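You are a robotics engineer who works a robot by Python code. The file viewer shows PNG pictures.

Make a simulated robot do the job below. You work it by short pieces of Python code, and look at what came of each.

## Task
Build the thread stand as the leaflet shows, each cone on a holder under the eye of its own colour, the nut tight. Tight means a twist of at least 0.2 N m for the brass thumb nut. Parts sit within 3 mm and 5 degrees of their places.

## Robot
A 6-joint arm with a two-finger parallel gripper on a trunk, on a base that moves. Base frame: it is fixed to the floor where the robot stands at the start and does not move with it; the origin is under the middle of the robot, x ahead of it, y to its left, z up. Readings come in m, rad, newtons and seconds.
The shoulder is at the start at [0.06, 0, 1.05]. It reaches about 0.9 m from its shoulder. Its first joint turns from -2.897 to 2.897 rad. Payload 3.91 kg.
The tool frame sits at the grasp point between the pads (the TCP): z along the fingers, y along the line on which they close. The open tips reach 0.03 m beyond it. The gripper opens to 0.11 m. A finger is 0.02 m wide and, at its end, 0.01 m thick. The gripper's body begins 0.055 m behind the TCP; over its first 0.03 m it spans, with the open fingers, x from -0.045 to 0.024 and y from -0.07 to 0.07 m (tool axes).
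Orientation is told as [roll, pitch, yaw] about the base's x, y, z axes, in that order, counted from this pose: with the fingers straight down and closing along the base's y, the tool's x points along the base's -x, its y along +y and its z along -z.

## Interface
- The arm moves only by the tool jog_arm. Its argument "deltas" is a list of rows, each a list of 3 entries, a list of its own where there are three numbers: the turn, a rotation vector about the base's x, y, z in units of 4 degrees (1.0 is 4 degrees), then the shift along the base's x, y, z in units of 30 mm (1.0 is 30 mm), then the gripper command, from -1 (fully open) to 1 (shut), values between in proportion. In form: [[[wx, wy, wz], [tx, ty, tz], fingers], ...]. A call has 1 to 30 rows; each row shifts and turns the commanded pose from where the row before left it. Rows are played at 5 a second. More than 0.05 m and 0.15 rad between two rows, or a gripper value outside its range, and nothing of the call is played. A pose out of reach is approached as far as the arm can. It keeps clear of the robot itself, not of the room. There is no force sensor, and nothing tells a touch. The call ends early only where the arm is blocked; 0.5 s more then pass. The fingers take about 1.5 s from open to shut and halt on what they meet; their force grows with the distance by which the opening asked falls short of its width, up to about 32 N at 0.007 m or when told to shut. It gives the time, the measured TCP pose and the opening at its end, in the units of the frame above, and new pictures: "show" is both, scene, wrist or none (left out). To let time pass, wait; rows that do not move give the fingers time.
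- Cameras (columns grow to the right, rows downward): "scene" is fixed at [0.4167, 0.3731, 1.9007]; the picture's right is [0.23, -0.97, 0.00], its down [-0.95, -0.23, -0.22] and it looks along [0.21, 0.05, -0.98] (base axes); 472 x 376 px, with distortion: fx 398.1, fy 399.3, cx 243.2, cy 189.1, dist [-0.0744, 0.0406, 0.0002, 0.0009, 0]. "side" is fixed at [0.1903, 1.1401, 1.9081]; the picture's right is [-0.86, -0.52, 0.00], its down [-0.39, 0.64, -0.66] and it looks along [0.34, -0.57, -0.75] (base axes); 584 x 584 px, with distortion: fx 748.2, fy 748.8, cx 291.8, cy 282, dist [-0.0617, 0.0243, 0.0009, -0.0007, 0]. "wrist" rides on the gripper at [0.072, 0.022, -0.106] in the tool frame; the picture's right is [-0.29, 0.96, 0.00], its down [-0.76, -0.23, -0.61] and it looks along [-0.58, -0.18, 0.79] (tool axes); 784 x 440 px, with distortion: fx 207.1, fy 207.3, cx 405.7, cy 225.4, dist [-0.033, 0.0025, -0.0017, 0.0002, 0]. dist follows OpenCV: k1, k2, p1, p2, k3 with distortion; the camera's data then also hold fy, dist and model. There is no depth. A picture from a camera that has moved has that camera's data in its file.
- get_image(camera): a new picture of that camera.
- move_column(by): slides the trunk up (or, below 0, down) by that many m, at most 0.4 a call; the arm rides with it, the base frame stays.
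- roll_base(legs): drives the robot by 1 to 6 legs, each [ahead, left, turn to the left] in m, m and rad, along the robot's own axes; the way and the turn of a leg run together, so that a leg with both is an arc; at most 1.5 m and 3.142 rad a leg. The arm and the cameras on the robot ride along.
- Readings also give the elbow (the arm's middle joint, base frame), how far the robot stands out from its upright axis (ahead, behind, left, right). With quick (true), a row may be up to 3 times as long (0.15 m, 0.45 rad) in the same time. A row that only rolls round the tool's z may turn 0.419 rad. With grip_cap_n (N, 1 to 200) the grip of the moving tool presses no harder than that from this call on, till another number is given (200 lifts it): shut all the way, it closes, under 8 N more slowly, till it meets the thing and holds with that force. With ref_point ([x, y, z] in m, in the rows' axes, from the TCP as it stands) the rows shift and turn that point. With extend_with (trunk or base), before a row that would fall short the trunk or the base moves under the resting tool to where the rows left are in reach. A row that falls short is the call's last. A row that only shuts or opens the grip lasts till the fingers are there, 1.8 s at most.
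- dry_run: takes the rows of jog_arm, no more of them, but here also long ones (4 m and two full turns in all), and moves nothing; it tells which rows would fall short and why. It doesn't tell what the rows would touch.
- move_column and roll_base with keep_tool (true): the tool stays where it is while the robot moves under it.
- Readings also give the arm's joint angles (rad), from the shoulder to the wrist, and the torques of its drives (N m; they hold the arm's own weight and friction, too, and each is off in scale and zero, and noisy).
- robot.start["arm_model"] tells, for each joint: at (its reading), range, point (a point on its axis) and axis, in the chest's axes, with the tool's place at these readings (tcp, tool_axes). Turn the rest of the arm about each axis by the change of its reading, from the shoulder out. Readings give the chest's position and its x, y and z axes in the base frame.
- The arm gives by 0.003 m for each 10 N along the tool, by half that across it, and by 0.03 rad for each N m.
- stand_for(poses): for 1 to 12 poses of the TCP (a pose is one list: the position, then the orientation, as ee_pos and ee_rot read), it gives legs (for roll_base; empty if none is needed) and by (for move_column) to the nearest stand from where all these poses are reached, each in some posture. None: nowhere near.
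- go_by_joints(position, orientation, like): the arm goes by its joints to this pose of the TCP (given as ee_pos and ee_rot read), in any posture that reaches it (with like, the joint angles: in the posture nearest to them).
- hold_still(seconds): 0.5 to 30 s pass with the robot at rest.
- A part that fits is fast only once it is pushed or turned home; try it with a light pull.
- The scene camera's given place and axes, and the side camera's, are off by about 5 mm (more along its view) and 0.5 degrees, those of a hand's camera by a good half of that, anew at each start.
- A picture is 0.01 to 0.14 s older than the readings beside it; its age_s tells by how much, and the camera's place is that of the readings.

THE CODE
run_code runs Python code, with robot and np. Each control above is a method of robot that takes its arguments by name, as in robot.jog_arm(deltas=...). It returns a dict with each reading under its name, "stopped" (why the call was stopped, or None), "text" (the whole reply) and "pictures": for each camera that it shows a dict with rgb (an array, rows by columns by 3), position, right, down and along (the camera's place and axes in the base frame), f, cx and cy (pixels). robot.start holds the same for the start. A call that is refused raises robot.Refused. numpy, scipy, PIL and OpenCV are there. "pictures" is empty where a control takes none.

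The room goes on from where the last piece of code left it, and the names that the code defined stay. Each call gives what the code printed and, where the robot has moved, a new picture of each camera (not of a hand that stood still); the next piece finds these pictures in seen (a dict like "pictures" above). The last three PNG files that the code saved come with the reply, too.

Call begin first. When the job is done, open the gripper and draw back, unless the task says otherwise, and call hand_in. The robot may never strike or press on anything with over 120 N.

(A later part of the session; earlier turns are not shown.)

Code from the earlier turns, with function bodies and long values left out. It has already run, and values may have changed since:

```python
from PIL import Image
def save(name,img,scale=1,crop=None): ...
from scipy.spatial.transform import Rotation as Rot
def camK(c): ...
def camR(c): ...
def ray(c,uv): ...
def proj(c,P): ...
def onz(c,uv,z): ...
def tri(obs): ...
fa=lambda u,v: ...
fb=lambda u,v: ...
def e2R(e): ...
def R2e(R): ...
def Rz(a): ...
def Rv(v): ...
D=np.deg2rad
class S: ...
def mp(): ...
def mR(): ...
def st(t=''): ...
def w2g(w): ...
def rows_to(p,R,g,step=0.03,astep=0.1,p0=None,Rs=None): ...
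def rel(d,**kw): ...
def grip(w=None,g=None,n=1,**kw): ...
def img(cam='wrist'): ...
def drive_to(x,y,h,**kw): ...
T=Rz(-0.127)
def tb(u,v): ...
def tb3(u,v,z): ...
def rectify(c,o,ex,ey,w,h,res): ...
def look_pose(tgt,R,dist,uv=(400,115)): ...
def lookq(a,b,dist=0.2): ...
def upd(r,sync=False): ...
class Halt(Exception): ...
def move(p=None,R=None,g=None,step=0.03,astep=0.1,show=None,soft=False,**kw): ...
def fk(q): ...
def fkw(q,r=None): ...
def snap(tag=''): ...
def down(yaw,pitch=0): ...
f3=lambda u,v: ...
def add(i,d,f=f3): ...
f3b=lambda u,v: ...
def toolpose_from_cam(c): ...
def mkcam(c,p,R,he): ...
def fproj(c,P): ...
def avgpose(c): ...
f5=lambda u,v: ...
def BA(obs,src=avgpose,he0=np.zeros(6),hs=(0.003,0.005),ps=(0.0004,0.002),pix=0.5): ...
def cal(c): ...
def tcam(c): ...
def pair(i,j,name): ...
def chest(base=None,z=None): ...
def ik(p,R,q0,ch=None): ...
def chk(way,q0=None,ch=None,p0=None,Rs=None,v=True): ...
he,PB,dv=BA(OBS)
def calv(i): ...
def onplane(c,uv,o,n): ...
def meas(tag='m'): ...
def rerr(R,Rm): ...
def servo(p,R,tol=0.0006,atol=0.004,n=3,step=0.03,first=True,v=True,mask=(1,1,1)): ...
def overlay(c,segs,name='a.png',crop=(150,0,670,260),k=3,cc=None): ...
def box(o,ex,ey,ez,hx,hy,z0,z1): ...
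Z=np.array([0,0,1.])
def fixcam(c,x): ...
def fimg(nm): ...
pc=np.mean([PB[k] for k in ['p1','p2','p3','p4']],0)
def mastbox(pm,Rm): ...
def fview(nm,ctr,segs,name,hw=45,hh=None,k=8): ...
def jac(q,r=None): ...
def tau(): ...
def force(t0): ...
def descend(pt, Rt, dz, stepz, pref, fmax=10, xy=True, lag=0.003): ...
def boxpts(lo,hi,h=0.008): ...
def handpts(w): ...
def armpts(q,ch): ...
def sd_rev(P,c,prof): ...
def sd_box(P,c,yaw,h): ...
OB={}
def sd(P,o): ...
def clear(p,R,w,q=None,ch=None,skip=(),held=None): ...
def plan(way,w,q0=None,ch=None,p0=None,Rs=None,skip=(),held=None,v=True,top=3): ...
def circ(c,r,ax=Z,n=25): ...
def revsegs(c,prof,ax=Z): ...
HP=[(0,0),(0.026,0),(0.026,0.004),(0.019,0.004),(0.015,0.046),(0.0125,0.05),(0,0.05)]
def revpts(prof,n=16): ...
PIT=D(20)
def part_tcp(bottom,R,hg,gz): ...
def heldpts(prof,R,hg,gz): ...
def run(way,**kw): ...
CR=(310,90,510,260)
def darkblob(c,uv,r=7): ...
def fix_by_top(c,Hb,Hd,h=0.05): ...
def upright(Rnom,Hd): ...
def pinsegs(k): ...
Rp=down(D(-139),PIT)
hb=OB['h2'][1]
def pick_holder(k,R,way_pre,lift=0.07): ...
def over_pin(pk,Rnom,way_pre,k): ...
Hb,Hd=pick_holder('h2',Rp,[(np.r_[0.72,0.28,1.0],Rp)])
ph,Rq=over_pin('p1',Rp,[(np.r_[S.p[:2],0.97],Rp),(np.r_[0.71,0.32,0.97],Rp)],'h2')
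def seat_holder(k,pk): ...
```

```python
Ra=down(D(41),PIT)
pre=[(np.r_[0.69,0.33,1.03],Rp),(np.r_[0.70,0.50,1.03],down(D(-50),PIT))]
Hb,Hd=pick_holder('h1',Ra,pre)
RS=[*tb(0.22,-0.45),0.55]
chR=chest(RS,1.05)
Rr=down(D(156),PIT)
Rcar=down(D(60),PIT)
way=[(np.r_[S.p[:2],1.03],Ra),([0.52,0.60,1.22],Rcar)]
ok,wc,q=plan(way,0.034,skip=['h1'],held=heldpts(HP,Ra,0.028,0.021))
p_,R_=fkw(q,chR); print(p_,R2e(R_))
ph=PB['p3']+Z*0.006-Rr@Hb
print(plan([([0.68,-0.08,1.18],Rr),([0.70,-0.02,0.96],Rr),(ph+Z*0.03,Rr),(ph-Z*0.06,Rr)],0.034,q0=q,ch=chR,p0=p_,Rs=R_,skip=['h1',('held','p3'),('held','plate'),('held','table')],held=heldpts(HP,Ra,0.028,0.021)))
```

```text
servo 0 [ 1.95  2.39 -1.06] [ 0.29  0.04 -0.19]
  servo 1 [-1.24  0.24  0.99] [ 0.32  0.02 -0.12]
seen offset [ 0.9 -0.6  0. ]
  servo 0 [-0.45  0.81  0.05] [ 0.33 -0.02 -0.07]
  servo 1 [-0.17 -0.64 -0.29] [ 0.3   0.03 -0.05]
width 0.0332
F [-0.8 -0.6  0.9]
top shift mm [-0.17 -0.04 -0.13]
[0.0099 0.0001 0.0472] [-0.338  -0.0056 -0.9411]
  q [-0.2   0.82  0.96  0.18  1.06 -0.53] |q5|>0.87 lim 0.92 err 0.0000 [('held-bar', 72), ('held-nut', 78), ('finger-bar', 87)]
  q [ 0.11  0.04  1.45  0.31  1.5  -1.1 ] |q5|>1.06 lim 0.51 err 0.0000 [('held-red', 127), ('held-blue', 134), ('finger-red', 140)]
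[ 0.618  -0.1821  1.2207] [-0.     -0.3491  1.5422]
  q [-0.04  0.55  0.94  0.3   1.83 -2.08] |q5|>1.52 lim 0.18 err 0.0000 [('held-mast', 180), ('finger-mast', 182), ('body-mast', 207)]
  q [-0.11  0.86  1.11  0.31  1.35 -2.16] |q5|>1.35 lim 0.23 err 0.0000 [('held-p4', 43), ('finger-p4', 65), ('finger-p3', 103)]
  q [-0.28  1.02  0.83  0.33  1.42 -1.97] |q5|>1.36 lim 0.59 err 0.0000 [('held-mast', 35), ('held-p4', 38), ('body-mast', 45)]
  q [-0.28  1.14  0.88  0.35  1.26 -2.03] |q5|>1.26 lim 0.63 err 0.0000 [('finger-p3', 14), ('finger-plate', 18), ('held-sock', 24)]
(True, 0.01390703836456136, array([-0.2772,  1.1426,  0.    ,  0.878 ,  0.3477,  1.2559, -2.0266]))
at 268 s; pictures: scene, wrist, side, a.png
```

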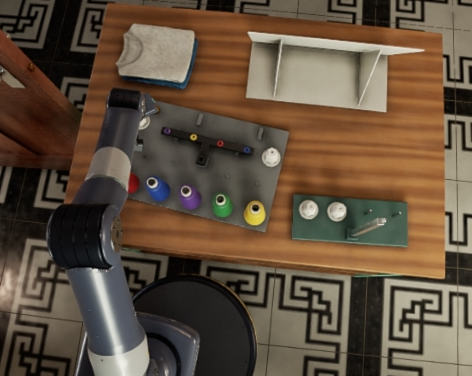

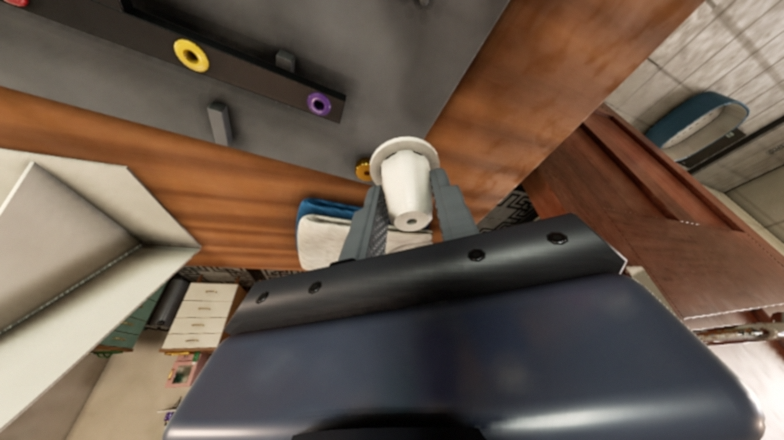

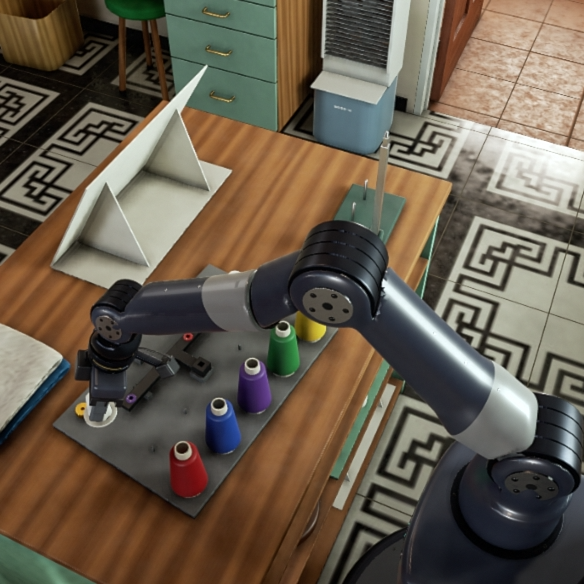

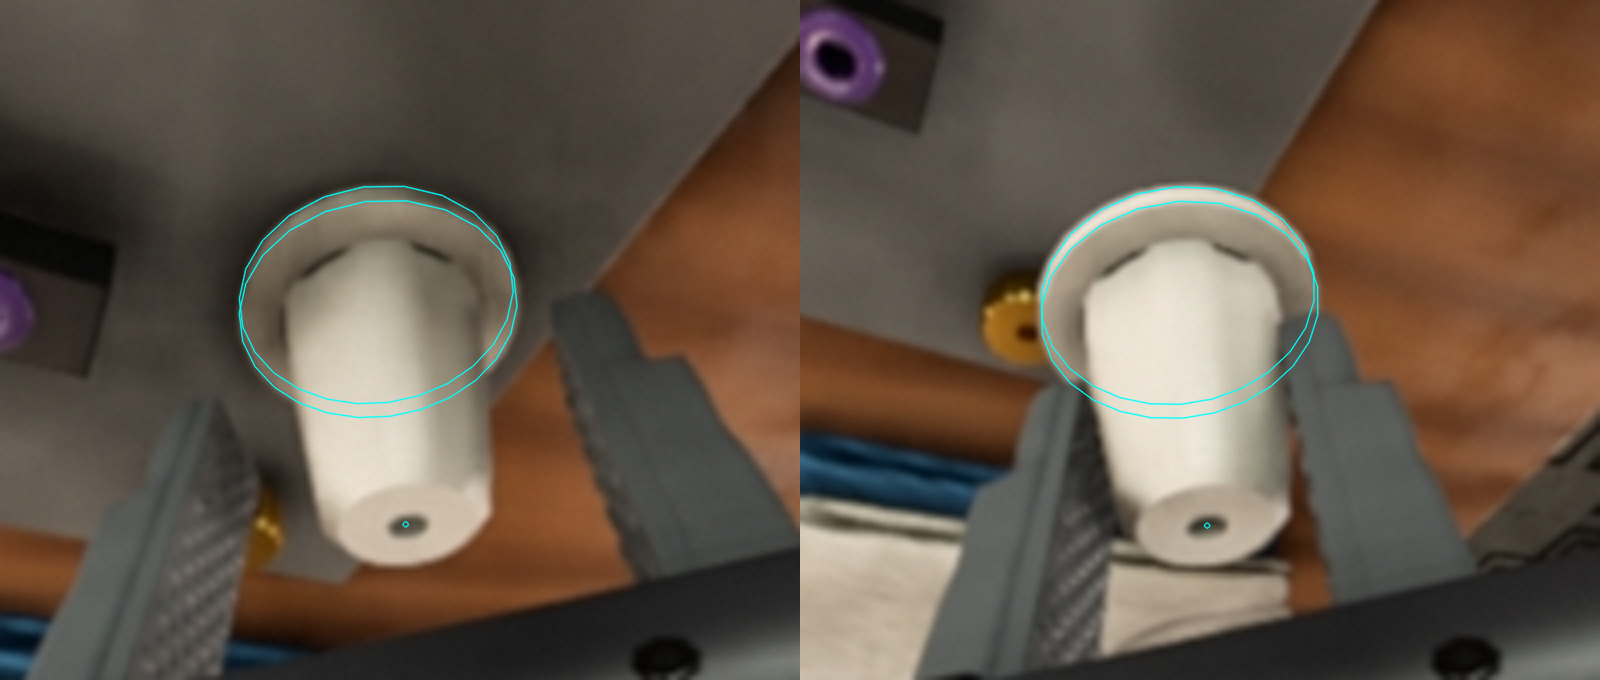

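```python
run(way,step=0.025)
def uv_(): return (T@np.array(S.r['robot x, y, heading'][:2]+[0]))[:2]
def go_right():
    u,v=uv_()
    if u>0.13: drive_to(*tb(0.11,v-0.05),S.r['robot x, y, heading'][2])
    drive_to(*tb(0.11,-0.45),0.55); drive_to(*RS); print('at',uv_(),S.r['robot x, y, heading'])
def go_left(v1=0.54,h=0.05):
    u,v=uv_()
    if u>0.13: drive_to(*tb(0.11,v),h)
    drive_to(*tb(0.11,v1),h); drive_to(*tb(0.175,v1),h); print('at',uv_(),S.r['robot x, y, heading'])
go_right(); st()
pm,Rm,c=meas(); Hb=fix_by_top(c,Hb,Hd)
ph,Rq=over_pin('p3',Rr,[([0.68,-0.08,1.18],Rr),([0.70,-0.02,0.96],Rr)],'h1')
```

```text
at [ 0.2234 -0.4504] [0.2787, -0.4185, 0.545]
 t 282.2 pos [ 0.6207 -0.1856  1.2223] rot [-0.002 -0.352  1.543] w 0.0332 | err mm [0. 0. 0.] deg [0. 0. 0.]
   q [ 0.122  0.035  0.     1.445  0.312  1.503 -1.114] tau [-0.76 -6.3   0.83 -7.22  0.3  -0.07 -0.08] base [0.2787, -0.4185, 0.545] chestz 1.0502
top shift mm [-0.18  0.12 -0.11]
  q [-0.05  0.54  0.95  0.3   1.82 -2.08] |q5|>1.53 lim 0.18 err 0.0000 [('held-mast', 179), ('finger-mast', 182), ('body-mast', 207)]
  q [-0.12  0.85  1.12  0.31  1.35 -2.16] |q5|>1.35 lim 0.24 err 0.0000 [('held-p4', 43), ('finger-p4', 65), ('held-p3', 93)]
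  q [-0.29  1.01  0.86  0.33  1.4  -1.97] |q5|>1.35 lim 0.61 err 0.0000 [('held-mast', 35), ('held-p3', 37), ('held-p4', 38)]
  servo 0 [ 1.39  2.72 -0.59] [-0.23 -0.07  0.19]
  servo 1 [ 0.16 -0.03  0.01] [-0.19 -0.    0.23]
over pin [-0.1  0.2  6. ]
at 292 s; pictures: scene, wrist, side, b.png
```

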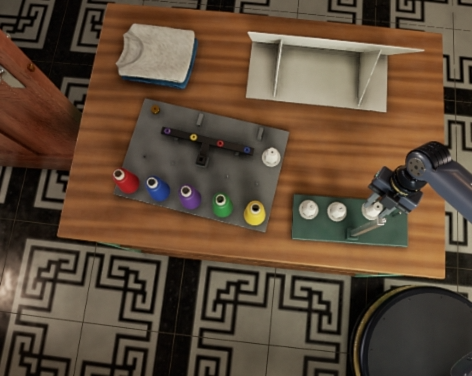

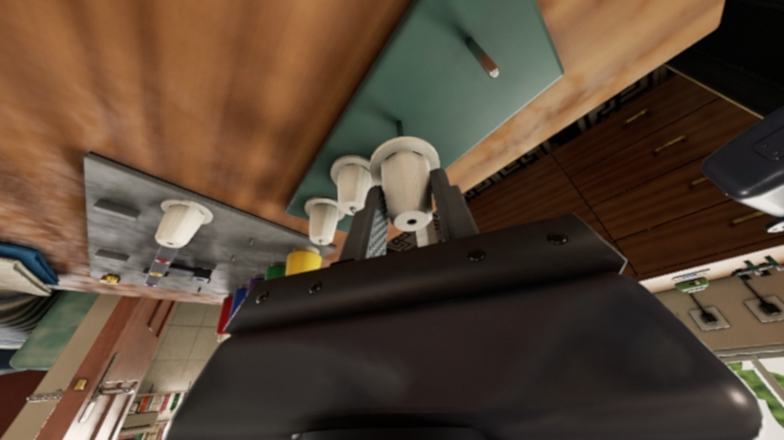

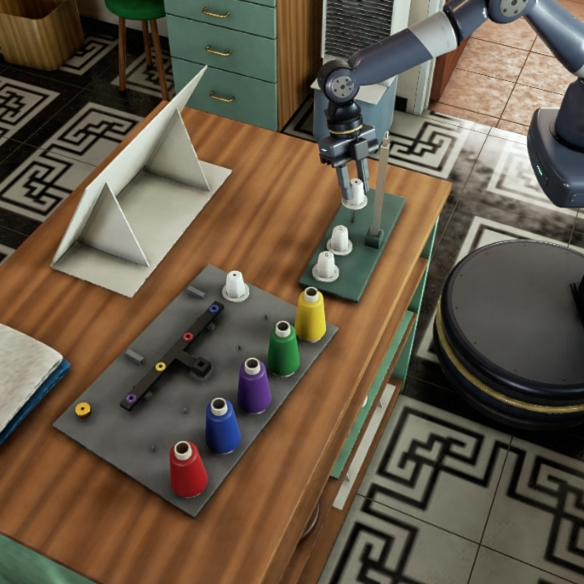

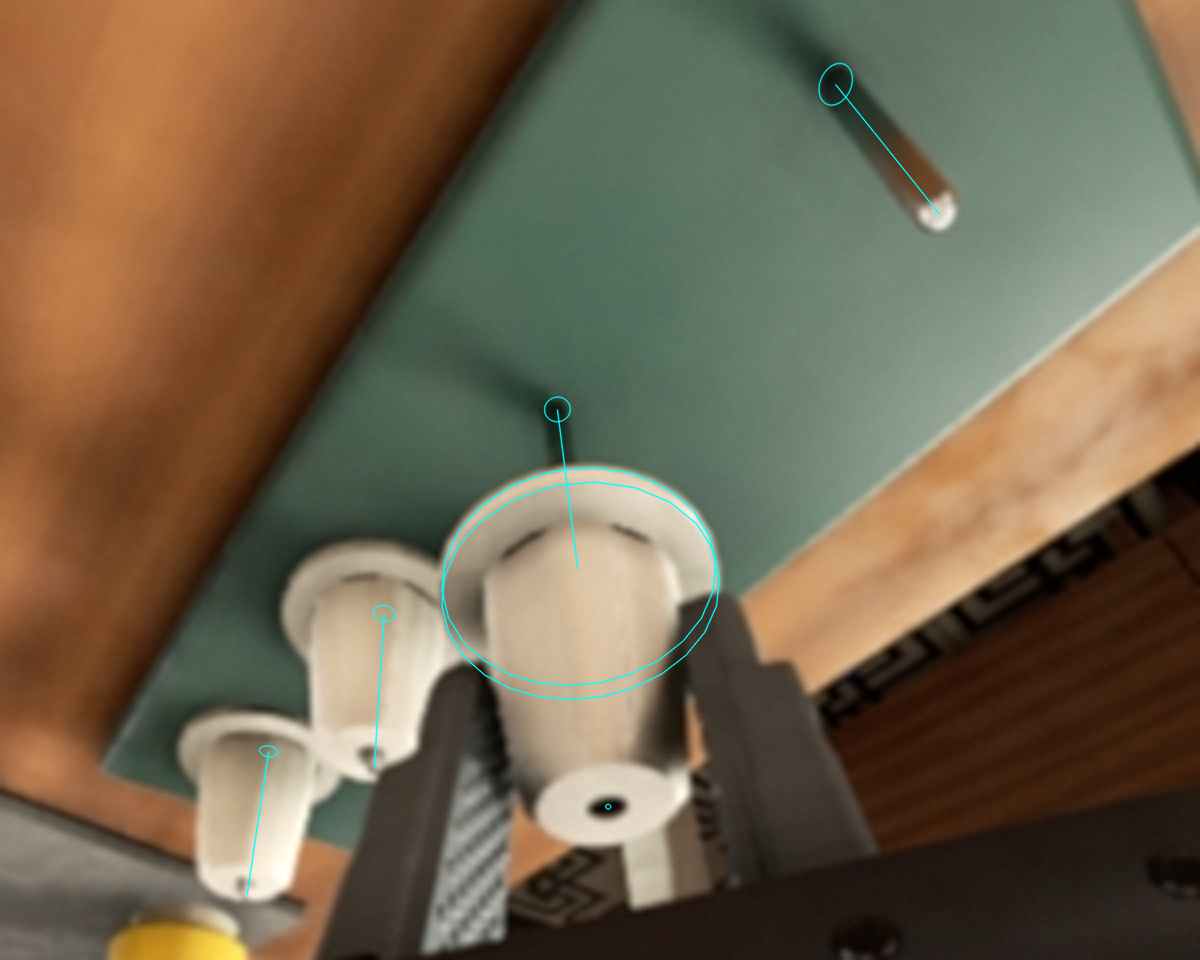

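```python
seat_holder('h1','p3'); st()
def stow_right(w=0.054,held=None,skip=()):
    way=[([0.70,-0.02,1.0],S.R),([0.68,-0.08,1.18],S.R),([0.618,-0.182,1.22],down(1.54,PIT))]
    ok,wc,q=plan(way,w,v=False,held=held,skip=skip); assert ok and wc>0.015,(ok,wc)
    run(way,astep=0.12)
stow_right(); go_left(0.42)
Hb,Hd=pick_holder('h4',Ra,[])
```

```text
ref [667.1  91.5 871.6] exy [ 0.4 -0.1] lag 0.2 rot [-0.19 -0.03  0.15] F [-0.  -0.5  0.2] w 0.0332
ref [668.1  91.7 866. ] exy [-0.7 -0.4] lag -1.4 rot [-0.13 -0.1   0.15] F [0.2 0.1 0.6] w 0.0332
ref [667.6  91.2 862.9] exy [-0.1  0.2] lag -0.4 rot [-0.18 -0.07  0.21] F [ 0.1  0.3 -0.1] w 0.0332
ref [668.   91.4 858.6] exy [-0.4 -0.4] lag -0.7 rot [0.19 0.07 0.09] F [ 1.9  3.7 -1.3] w 0.0332
ref [668.7  91.8 852.7] exy [-1.1 -0.8] lag 1.1 rot [0.21 0.09 0.07] F [ 0.2  0.1 -0.2] w 0.0332
ref [668.2  91.9 845.3] exy [-0.4 -0.7] lag 0.7 rot [0.02 0.29 0.15] F [-1.7 -2.9  0.9] w 0.0332
ref [667.6  91.7 838.2] exy [ 0.1 -0.5] lag 0.6 rot [0.03 0.25 0.17] F [-2.5 -3.4  1.8] w 0.0332
ref [667.4  91.2 832.3] exy [0.4 0. ] lag 1.7 rot [-0.02  0.34  0.15] F [-3.2 -4.2  1.5] w 0.0332
ref [668.1  90.6 824.9] exy [-0.3  0.7] lag 1.3 rot [-0.05  0.37  0.14] F [-3.4 -4.   1.2] w 0.0332
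ref [667.3  91.1 819.9] exy [0.4 0.2] lag 0.9 rot [-0.02  0.3   0.18] F [-3.9 -4.7  0.7] w 0.0332
ref [667.8  90.6 817.8] exy [0.  0.6] lag -0.1 rot [0.03 0.33 0.12] F [ 0.1  0.  -0.1] w 0.0332
ref [667.9  91.3 816.7] exy [-0.2 -0.1] lag 0.8 rot [-0.    0.34  0.16] F [-0.4 -0.5  0.3] w 0.0332
ref [667.5  92.2 813.9] exy [ 0.3 -1. ] lag 0.0 rot [0.02 0.4  0.16] F [-0.5  2.7 -2.3] w 0.0332
ref [667.5  92.2 813.9] exy [ 0.3 -1. ] lag 2.0 rot [0.   0.3  0.07] F [ 1.   1.3 -6.6] w 0.0332
ref [667.5  92.2 813.9] exy [ 0.2 -1. ] lag 4.0 rot [-0.03  0.28  0.08] F [  1.9   1.8 -10.7] w 0.0332
ref [667.2  91.8 814.6] exy [ 0.4 -0.5] lag 6.6 rot [-0.15  0.14  0.12] F [  3.5  -0.2 -14.7] w 0.0332
contact
 t 304.0 pos [0.6737 0.087  0.9401] rot [-0.01  -0.344  2.723] w 0.0543 | err mm [-0.7 -1.6  1.2] deg [ 0.18 -0.13 -0.18]
   q [-0.279  1.019  0.     0.866  0.335  1.372 -1.979] tau [ -1.27 -23.26   0.9   -5.8    0.27   0.21  -0.1 ] base [0.2789, -0.4185, 0.546] chestz 1.0504
at [0.1789 0.4229] [0.1239, 0.4422, 0.055]
  servo 0 [-1.93  2.49 -0.13] [-0.18  0.04  0.15]
  servo 1 [-1.22 -0.81  0.12] [-0.19 -0.03  0.19]
seen offset [0.8 0.7 0. ]
  servo 0 [ 0.45 -1.03  1.07] [-0.24 -0.02  0.12]
  servo 1 [ 0.37 -0.77 -0.67] [-0.23 -0.11  0.18]
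  servo 2 [-0.78  0.69  0.6 ] [-0.24 -0.01  0.19]
width 0.0329
F [-0.3 -0.1 -0.1]
top shift mm [-0.15 -0.1  -0.13]
[0.0092 0.0003 0.0469] [-0.3462  0.0032 -0.9381]
at 331 s; pictures: scene, wrist, side, a.png
```

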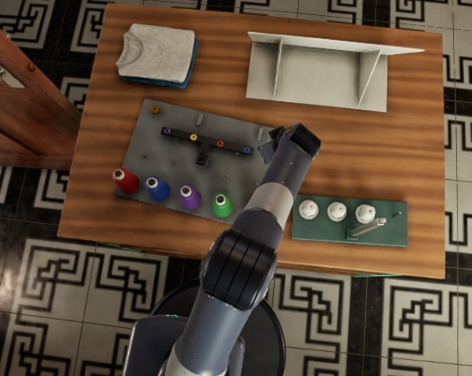

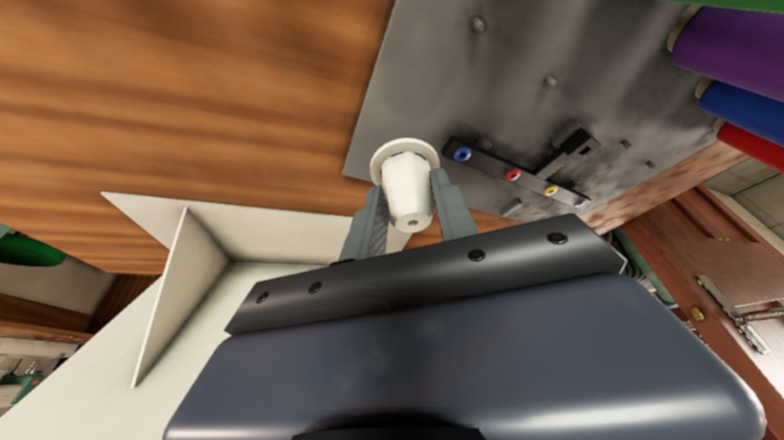

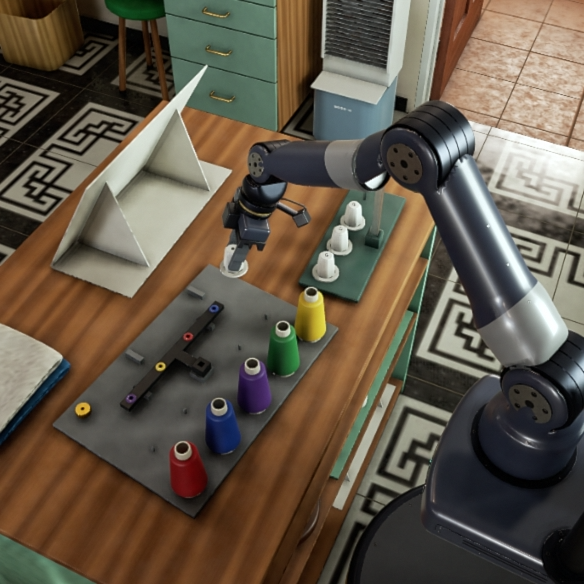

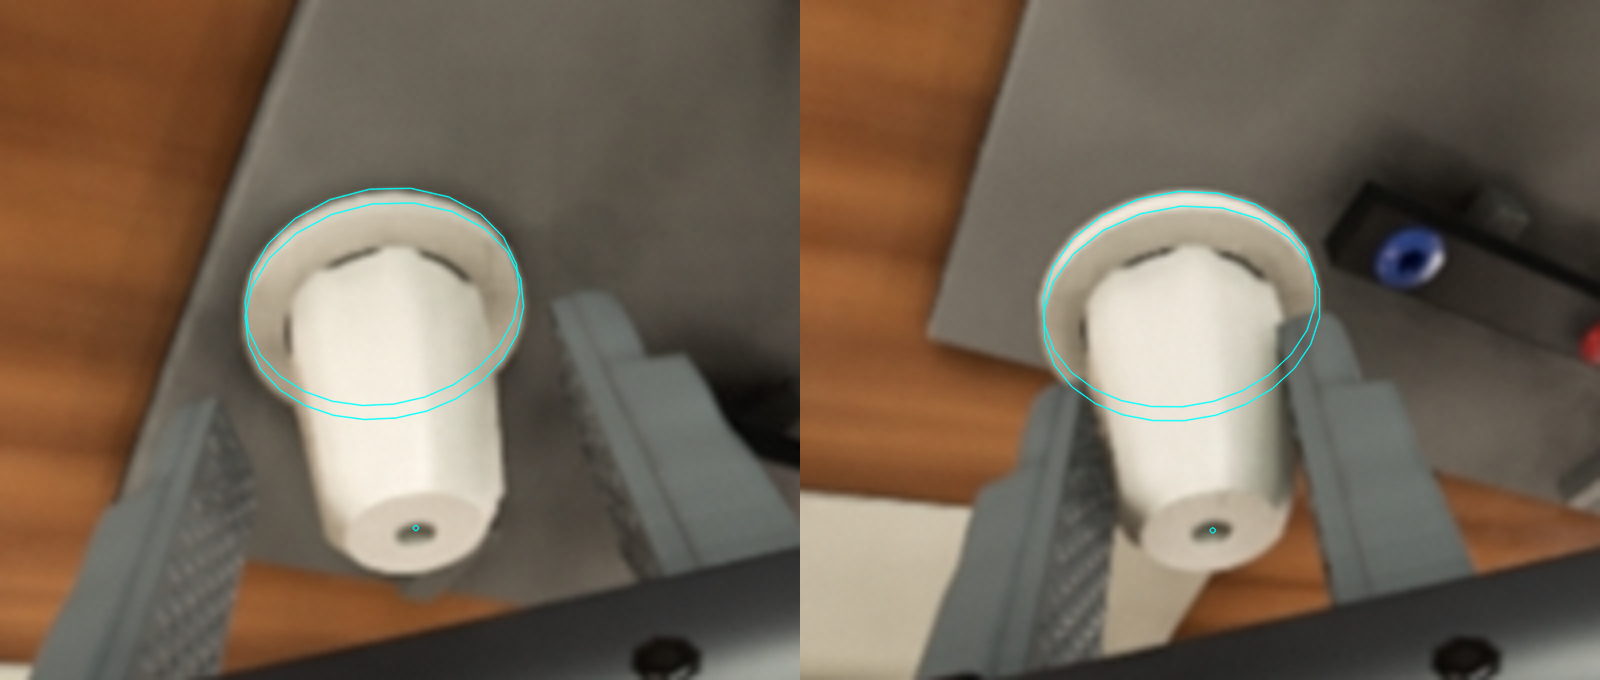

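```python
def stow_left(R,w,held=None,skip=(),z0=1.03,z=1.22):
    X,Yy,Hh=S.r['robot x, y, heading']
    way=[(np.r_[S.p[:2],z0],S.R),([X+0.415,Yy+0.045,z],R)]
    ok,wc,q=plan(way,w,skip=skip,held=held,v=False); assert ok and wc>0.012,(ok,wc)
    run(way,step=0.025)
stow_left(Rcar,0.034,heldpts(HP,Ra,0.028,0.021),['h4'])
go_right()
pm,Rm,c=meas(); Hb=fix_by_top(c,Hb,Hd)
Rr4=down(D(135),PIT)
ph,Rq=over_pin('p4',Rr4,[([0.68,-0.08,1.18],Rr4),([0.69,-0.03,0.97],Rr4)],'h4')
```

```text
at [ 0.2174 -0.4523] [0.2729, -0.4211, 0.548]
top shift mm [-0.23 -0.07 -0.18]
  q [-0.02  0.49  1.03  0.34  1.69 -1.75] |q5|>1.51 lim 0.32 err 0.0000 [('held-mast', 178), ('finger-mast', 187), ('body-mast', 223)]
  q [-0.09  0.76  1.26  0.37  1.2  -1.86] |q5|>1.20 lim 0.38 err 0.0000 [('held-p4', 53), ('finger-p4', 77), ('held-h1', 98)]
  q [-0.16  0.84  1.18  0.38  1.18 -1.81] |q5|>1.18 lim 0.82 err 0.0000 [('held-p4', 41), ('finger-p4', 53), ('held-h1', 57)]
  servo 0 [-1.15  0.27  2.34] [-0.08  0.13 -0.  ]
  servo 1 [-0.04 -0.52 -0.39] [-0.09  0.23  0.01]
  servo 2 [ 0.06 -0.42 -0.39] [-0.09  0.22  0.02]
over pin [0.1 0.5 6.4]
at 353 s; pictures: scene, wrist, side, b.png
```

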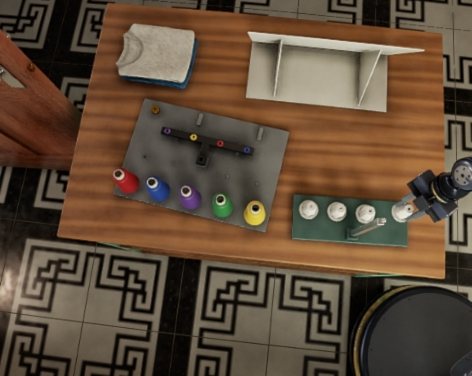

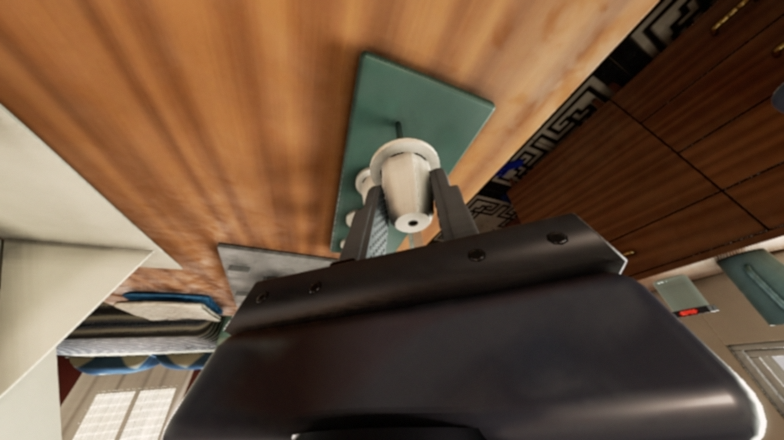

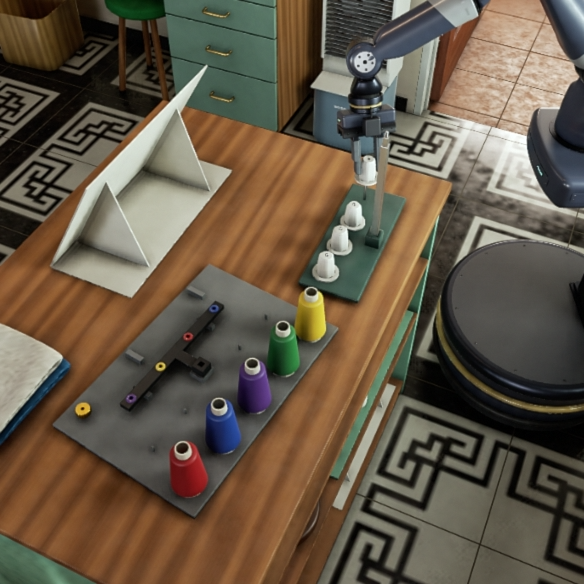

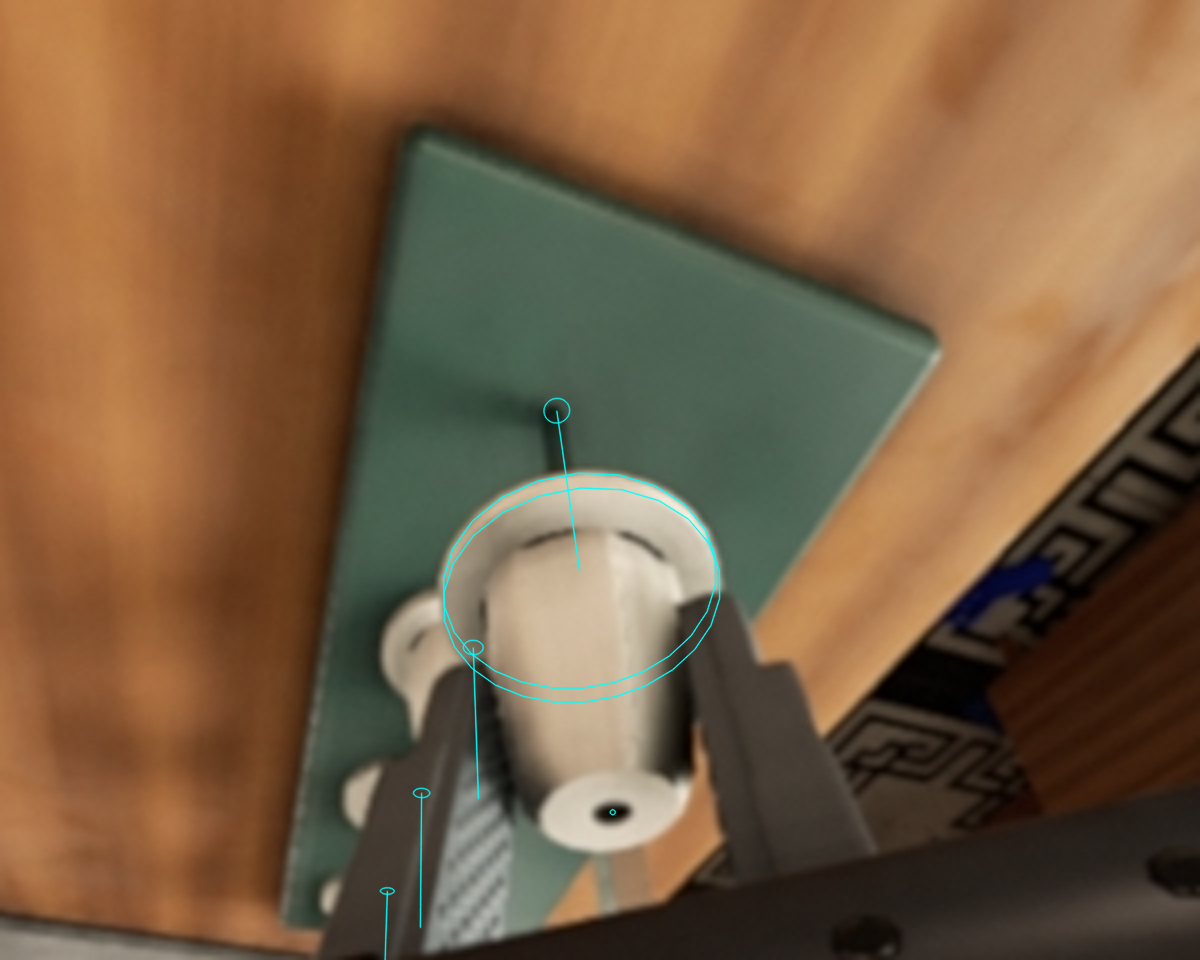

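```python
ph=ph-Rq[:,1]*0.0006
seat_holder('h4','p4'); st()
pm,Rm,c=meas()
overlay(c,sum([revsegs(OB[k][1],HP[:3])+[[OB[k][1]+Z*0.05]] for k in ['h1','h2','h3','h4']],[]),'b.png',crop=(260,20,560,260),k=4)
fview('side',pc,sum([revsegs(OB[k][1],HP[:3])+[[OB[k][1]+Z*0.05]] for k in ['h1','h2','h3','h4']],[]),'c.png',50,70,7);
```

```text
ref [678.8  13.5 873.1] exy [0.9 1.1] lag 1.8 rot [-0.11  0.21 -0.  ] F [-0.   0.2 -0.5] w 0.0326
ref [677.9  13.5 868.4] exy [1.8 1. ] lag 1.0 rot [-0.06  0.25 -0.02] F [ 0.1  0.2 -0.8] w 0.0326
ref [678.7  14.4 865.9] exy [ 1. -0.] lag 2.6 rot [ 0.01  0.16 -0.06] F [ 0.4  1.  -0.4] w 0.0326
ref [679.7  14.9 860.8] exy [-0.1 -0.6] lag 1.4 rot [ 0.13  0.03 -0.14] F [ 1.9  2.5 -1.2] w 0.0326
ref [679.3  14.1 852.8] exy [0.3 0.3] lag -1.0 rot [ 0.06 -0.05 -0.19] F [ 2.3 -1.6 -0.7] w 0.0326
ref [678.9  14.7 846.9] exy [ 0.7 -0.3] lag 0.1 rot [-0.01 -0.04 -0.12] F [ 3.  -1.9 -0.4] w 0.0326
ref [679.9  14.7 838.7] exy [-0.6 -0.3] lag -1.1 rot [ 0.1  -0.32 -0.27] F [ 3.1 -2.   0.1] w 0.0326
ref [679.2  14.  832.9] exy [0.1 0.3] lag 0.2 rot [ 0.11 -0.27 -0.23] F [ 2.5 -2.  -0.5] w 0.0326
ref [679.   14.2 824. ] exy [0.5 0.2] lag -1.8 rot [ 0.05 -0.09 -0.18] F [ 0.7 -2.4  0.1] w 0.0326
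ref [679.4  14.5 819. ] exy [ 0.  -0.1] lag -0.0 rot [ 0.09 -0.18 -0.27] F [ 2.3  0.4 -0. ] w 0.0326
ref [680.1  14.  815.3] exy [-0.6  0.3] lag -1.8 rot [ 0.11 -0.16 -0.27] F [-0.  -1.6  0.1] w 0.0326
ref [679.   14.9 814.1] exy [ 0.4 -0.4] lag -0.9 rot [-0.03 -0.15 -0.17] F [-0.8 -2.2 -2.6] w 0.0326
ref [679.8  14.6 814.5] exy [-0.4 -0.1] lag 1.5 rot [-0.17 -0.15 -0.3 ] F [-0.6 -2.  -6.7] w 0.0326
ref [679.8  14.6 814.5] exy [-0.4 -0.1] lag 3.5 rot [-0.19 -0.15 -0.29] F [ -0.   -2.1 -11. ] w 0.0326
contact
 t 364.2 pos [0.6866 0.0091 0.9412] rot [ 0.006 -0.357  2.358] w 0.0537 | err mm [ 0.4 -0.  -0.7] deg [0.04 0.24 0.22]
   q [-0.15   0.846  0.     1.197  0.389  1.162 -1.824] tau [ -0.98 -19.6    0.82  -5.46   0.27   0.26  -0.09] base [0.2728, -0.4211, 0.548] chestz 1.0502
at 364 s; pictures: scene, wrist, side, a.png, b.png, c.png
```

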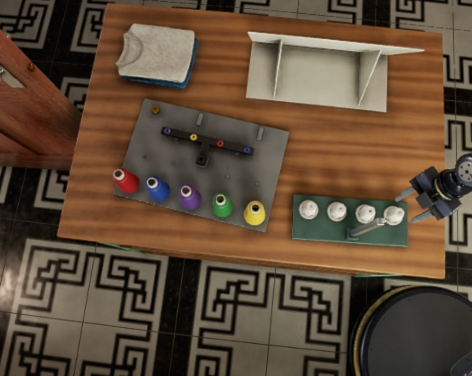

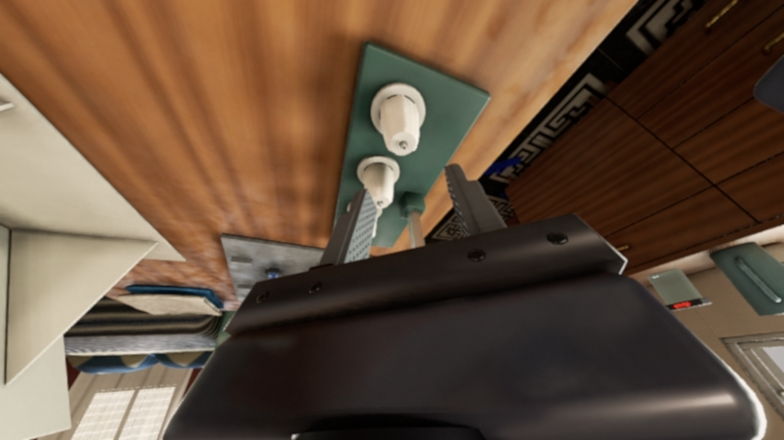

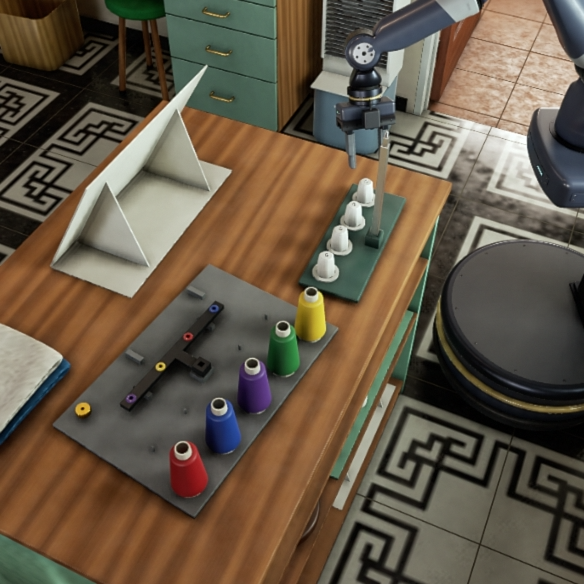

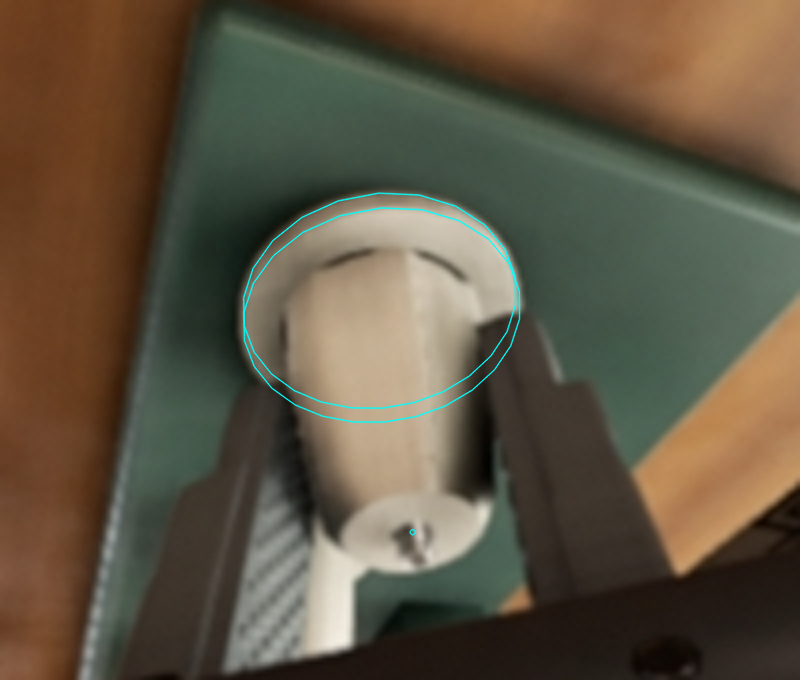

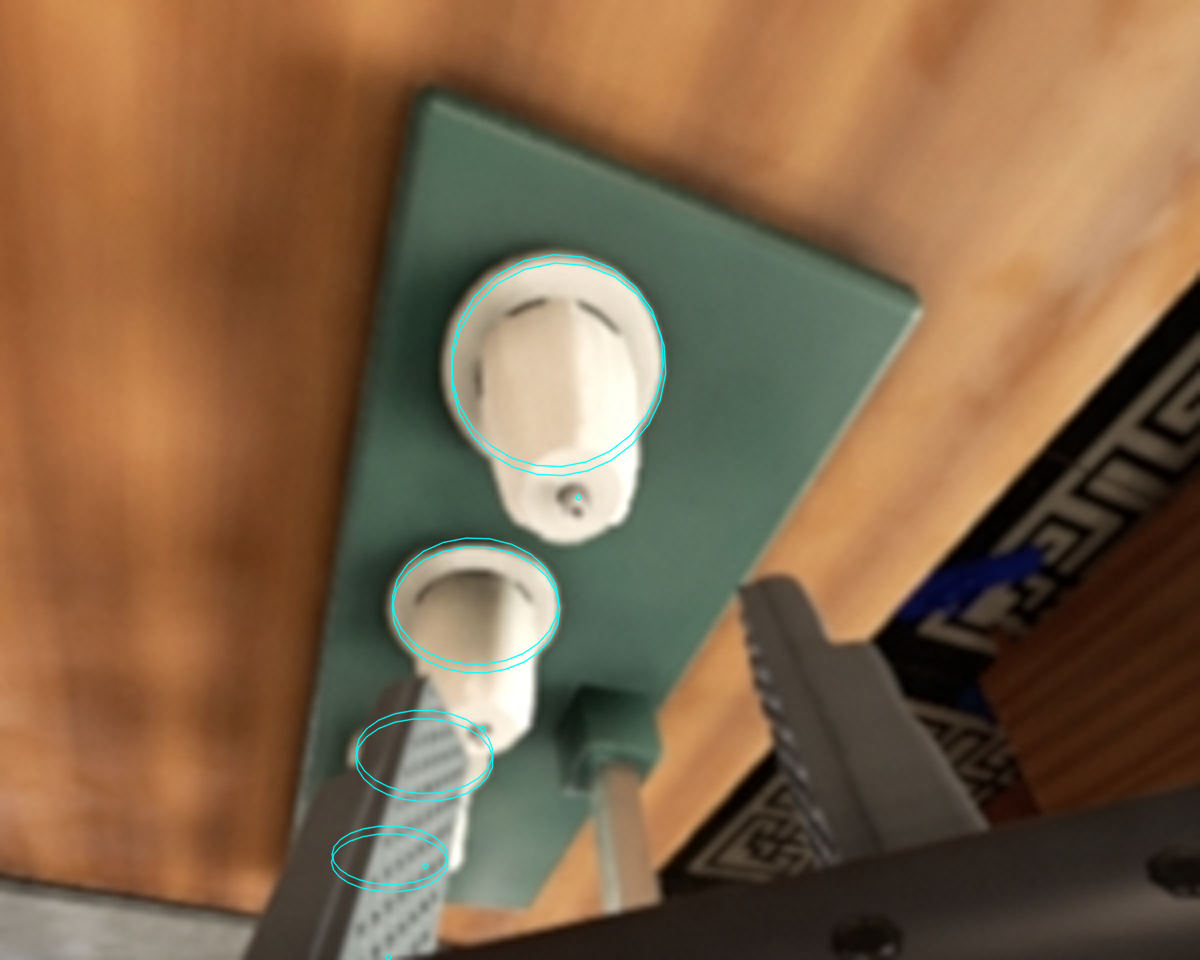

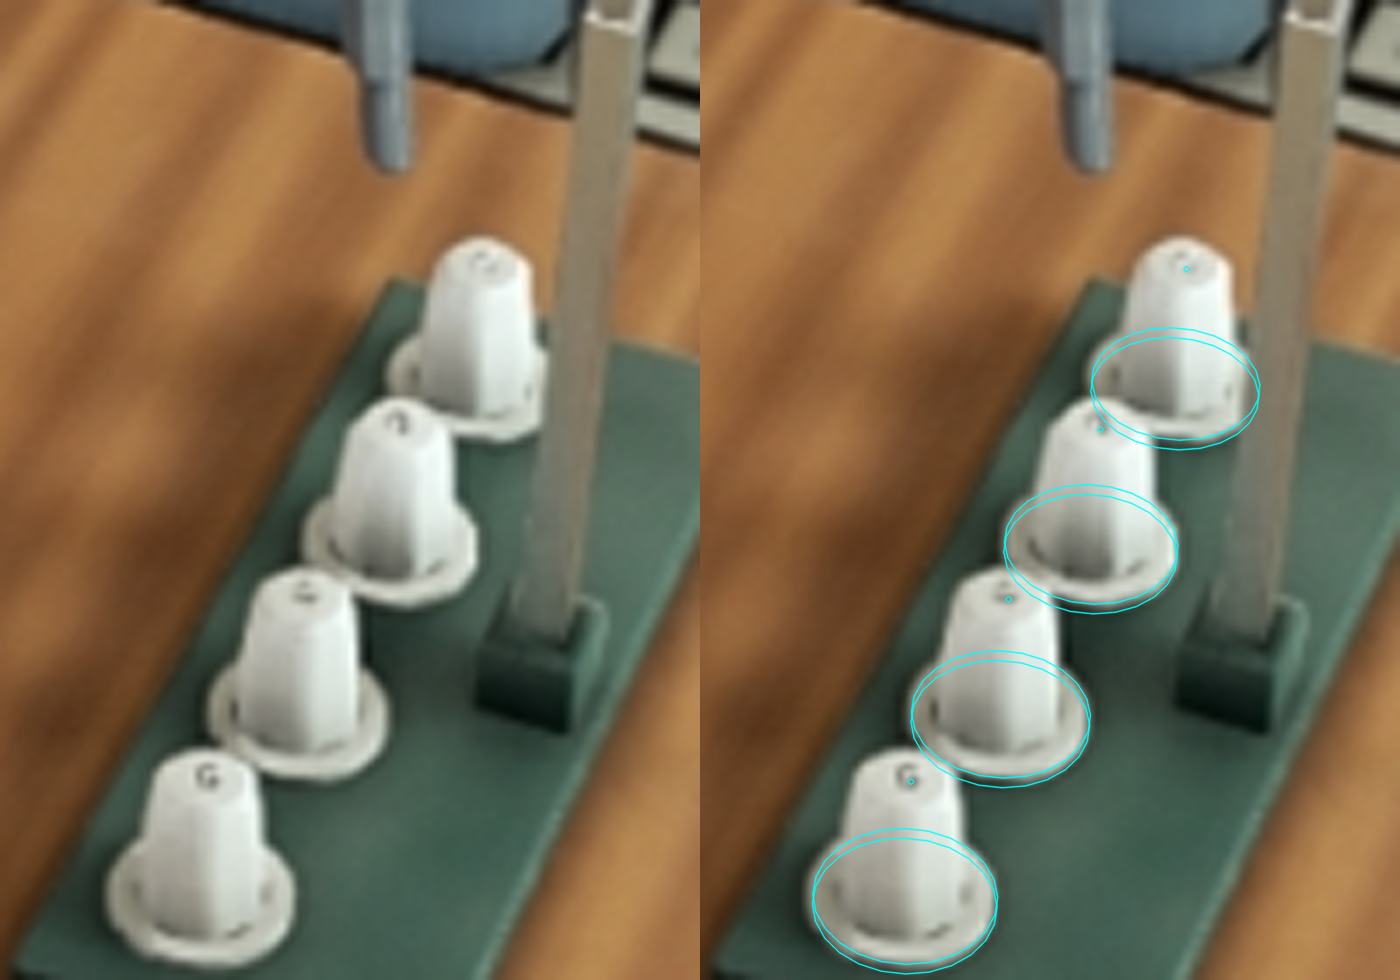

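```python
stow_right(); go_left(0.52)
CPf=[(0,0),(0.0235,0),(0.0235,0.008),(0.029,0.009),(0.021,0.097),(0.0125,0.102),(0.0125,0.1152),(0,0.1152)]
for k in ['red','blue','purple','green','yellow']: OB[k]=('rev',OB[k][1],CPf)
HG,GZ=0.076,0.021
def cone_ways(k,R,pre):
    cb_=OB[k][1]; pg=part_tcp(cb_,R,HG,GZ)
    return pg,pre+[(np.r_[pg[:2],1.03],R),(pg+Z*0.055,R),(pg,R)]
Rc=down(D(-95),PIT)
pg,way=cone_ways('yellow',Rc,[([0.56,0.50,1.12],down(D(-20),PIT))])
ok,wc,q=plan(way,0.068,skip=[('finger','yellow')]); print(ok,wc)
pp=part_tcp(np.r_[PB['p2'][:2],0.818],Rp,HG,GZ)
way2=[(pg+Z*0.09,Rc),(np.r_[0.68,0.30,pg[2]+0.09],Rp),(pp+Z*0.08,Rp),(pp,Rp)]
print(plan(way2,0.062,q0=q,p0=pg,Rs=Rc,skip=['yellow',('held','p2'),('held','h3'),('held','plate'),('held','mat'),('held','table')],held=heldpts(CPf,Rp,HG,GZ),top=4))
```

```text
at [0.1745 0.5191] [0.1073, 0.537, 0.045]
  q [ 0.09  0.1   1.69 -0.12  1.02  0.35] |q5|>1.02 lim 0.58 err 0.0000 [('finger-purple', 166), ('finger-green', 169), ('finger-blue', 196)]
  q [ 0.21  0.5   1.48 -0.38  1.16  1.64] |q5|>1.01 lim 0.85 err 0.0000 [('finger-green', 104), ('finger-purple', 145), ('body-green', 151)]
  q [ 0.21  0.61  1.56 -0.42  0.99  1.73] |q5|>0.99 lim 0.91 err 0.0000 [('finger-green', 70), ('body-green', 84), ('body-yellow', 87)]
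  q [ 0.21  0.71  1.59 -0.47  0.86  1.8 ] |q5|>0.86 lim 1.06 err 0.0000 [('body-yellow', 35), ('body-green', 37), ('cam-green', 39)]
True 0.034990131175912334
  q [ 0.21  0.55  1.53 -0.4   1.07  1.68] |q5|>0.91 lim 0.93 err 0.0000 [('held-green', 34), ('body-green', 55), ('finger-green', 58), ('cam-green', 60)]
  q [ 0.37  0.94  0.85 -0.3   1.54  2.13] |q5|>1.14 lim 0.47 err 0.0000 [('held-h2', 42), ('held-p1', 44), ('held-green', 56), ('finger-green', 90)]
  q [ 0.57  1.06  0.62 -0.33  1.58  1.91] |q5|>1.54 lim 0.43 err 0.0000 [('held-p1', 29), ('held-mast', 33), ('held-h2', 35), ('body-mast', 45)]
  q [ 0.57  1.15  0.7  -0.33  1.42  1.97] |q5|>1.42 lim 0.47 err 0.0000 [('held-sock', 22), ('held-h1', 25), ('held-h2', 25), ('finger-h3', 27)]
(True, 0.022460780589450134, array([ 0.5746,  1.1474,  0.    ,  0.7001, -0.3346,  1.419 ,  1.9683]))
at 378 s; pictures: scene, wrist, side
```

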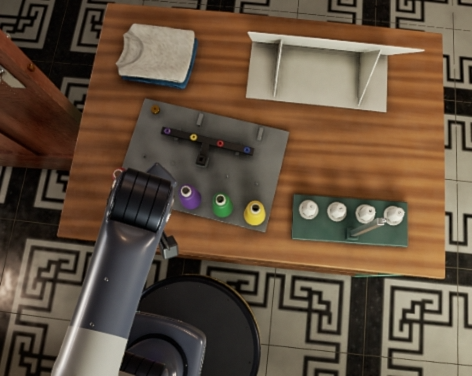

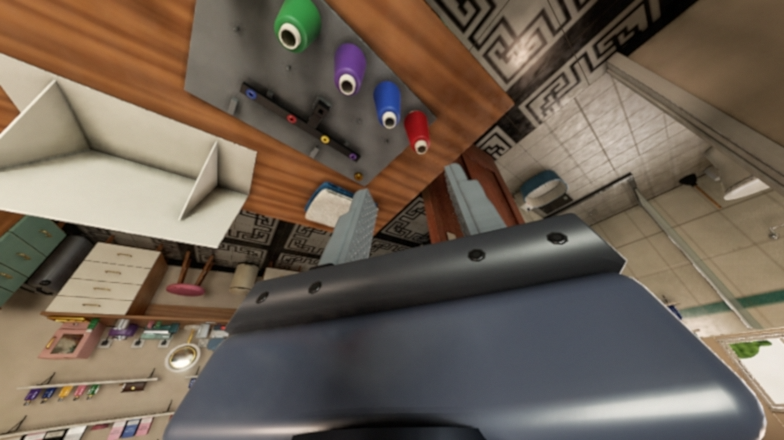

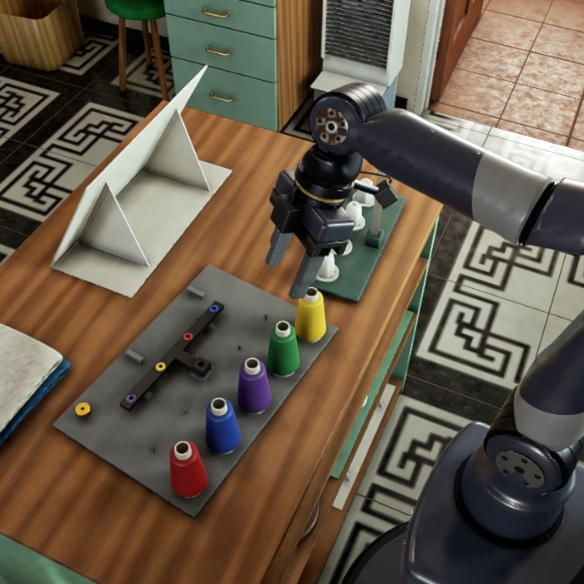

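```python
grip(0.068); run(way[:-1],astep=0.12)
pm,Rm,c=servo(pg+Z*0.055,Rc,first=False,tol=0.001,atol=0.01,n=1)
cb_=OB['yellow'][1]
overlay(c,revsegs(cb_,CPf),'a.png',crop=(280,20,540,260),k=4);
```

```text
servo 0 [-0.93  0.22 -0.27] [ 0.04 -0.08  0.06]
at 386 s; pictures: scene, wrist, side, a.png
```

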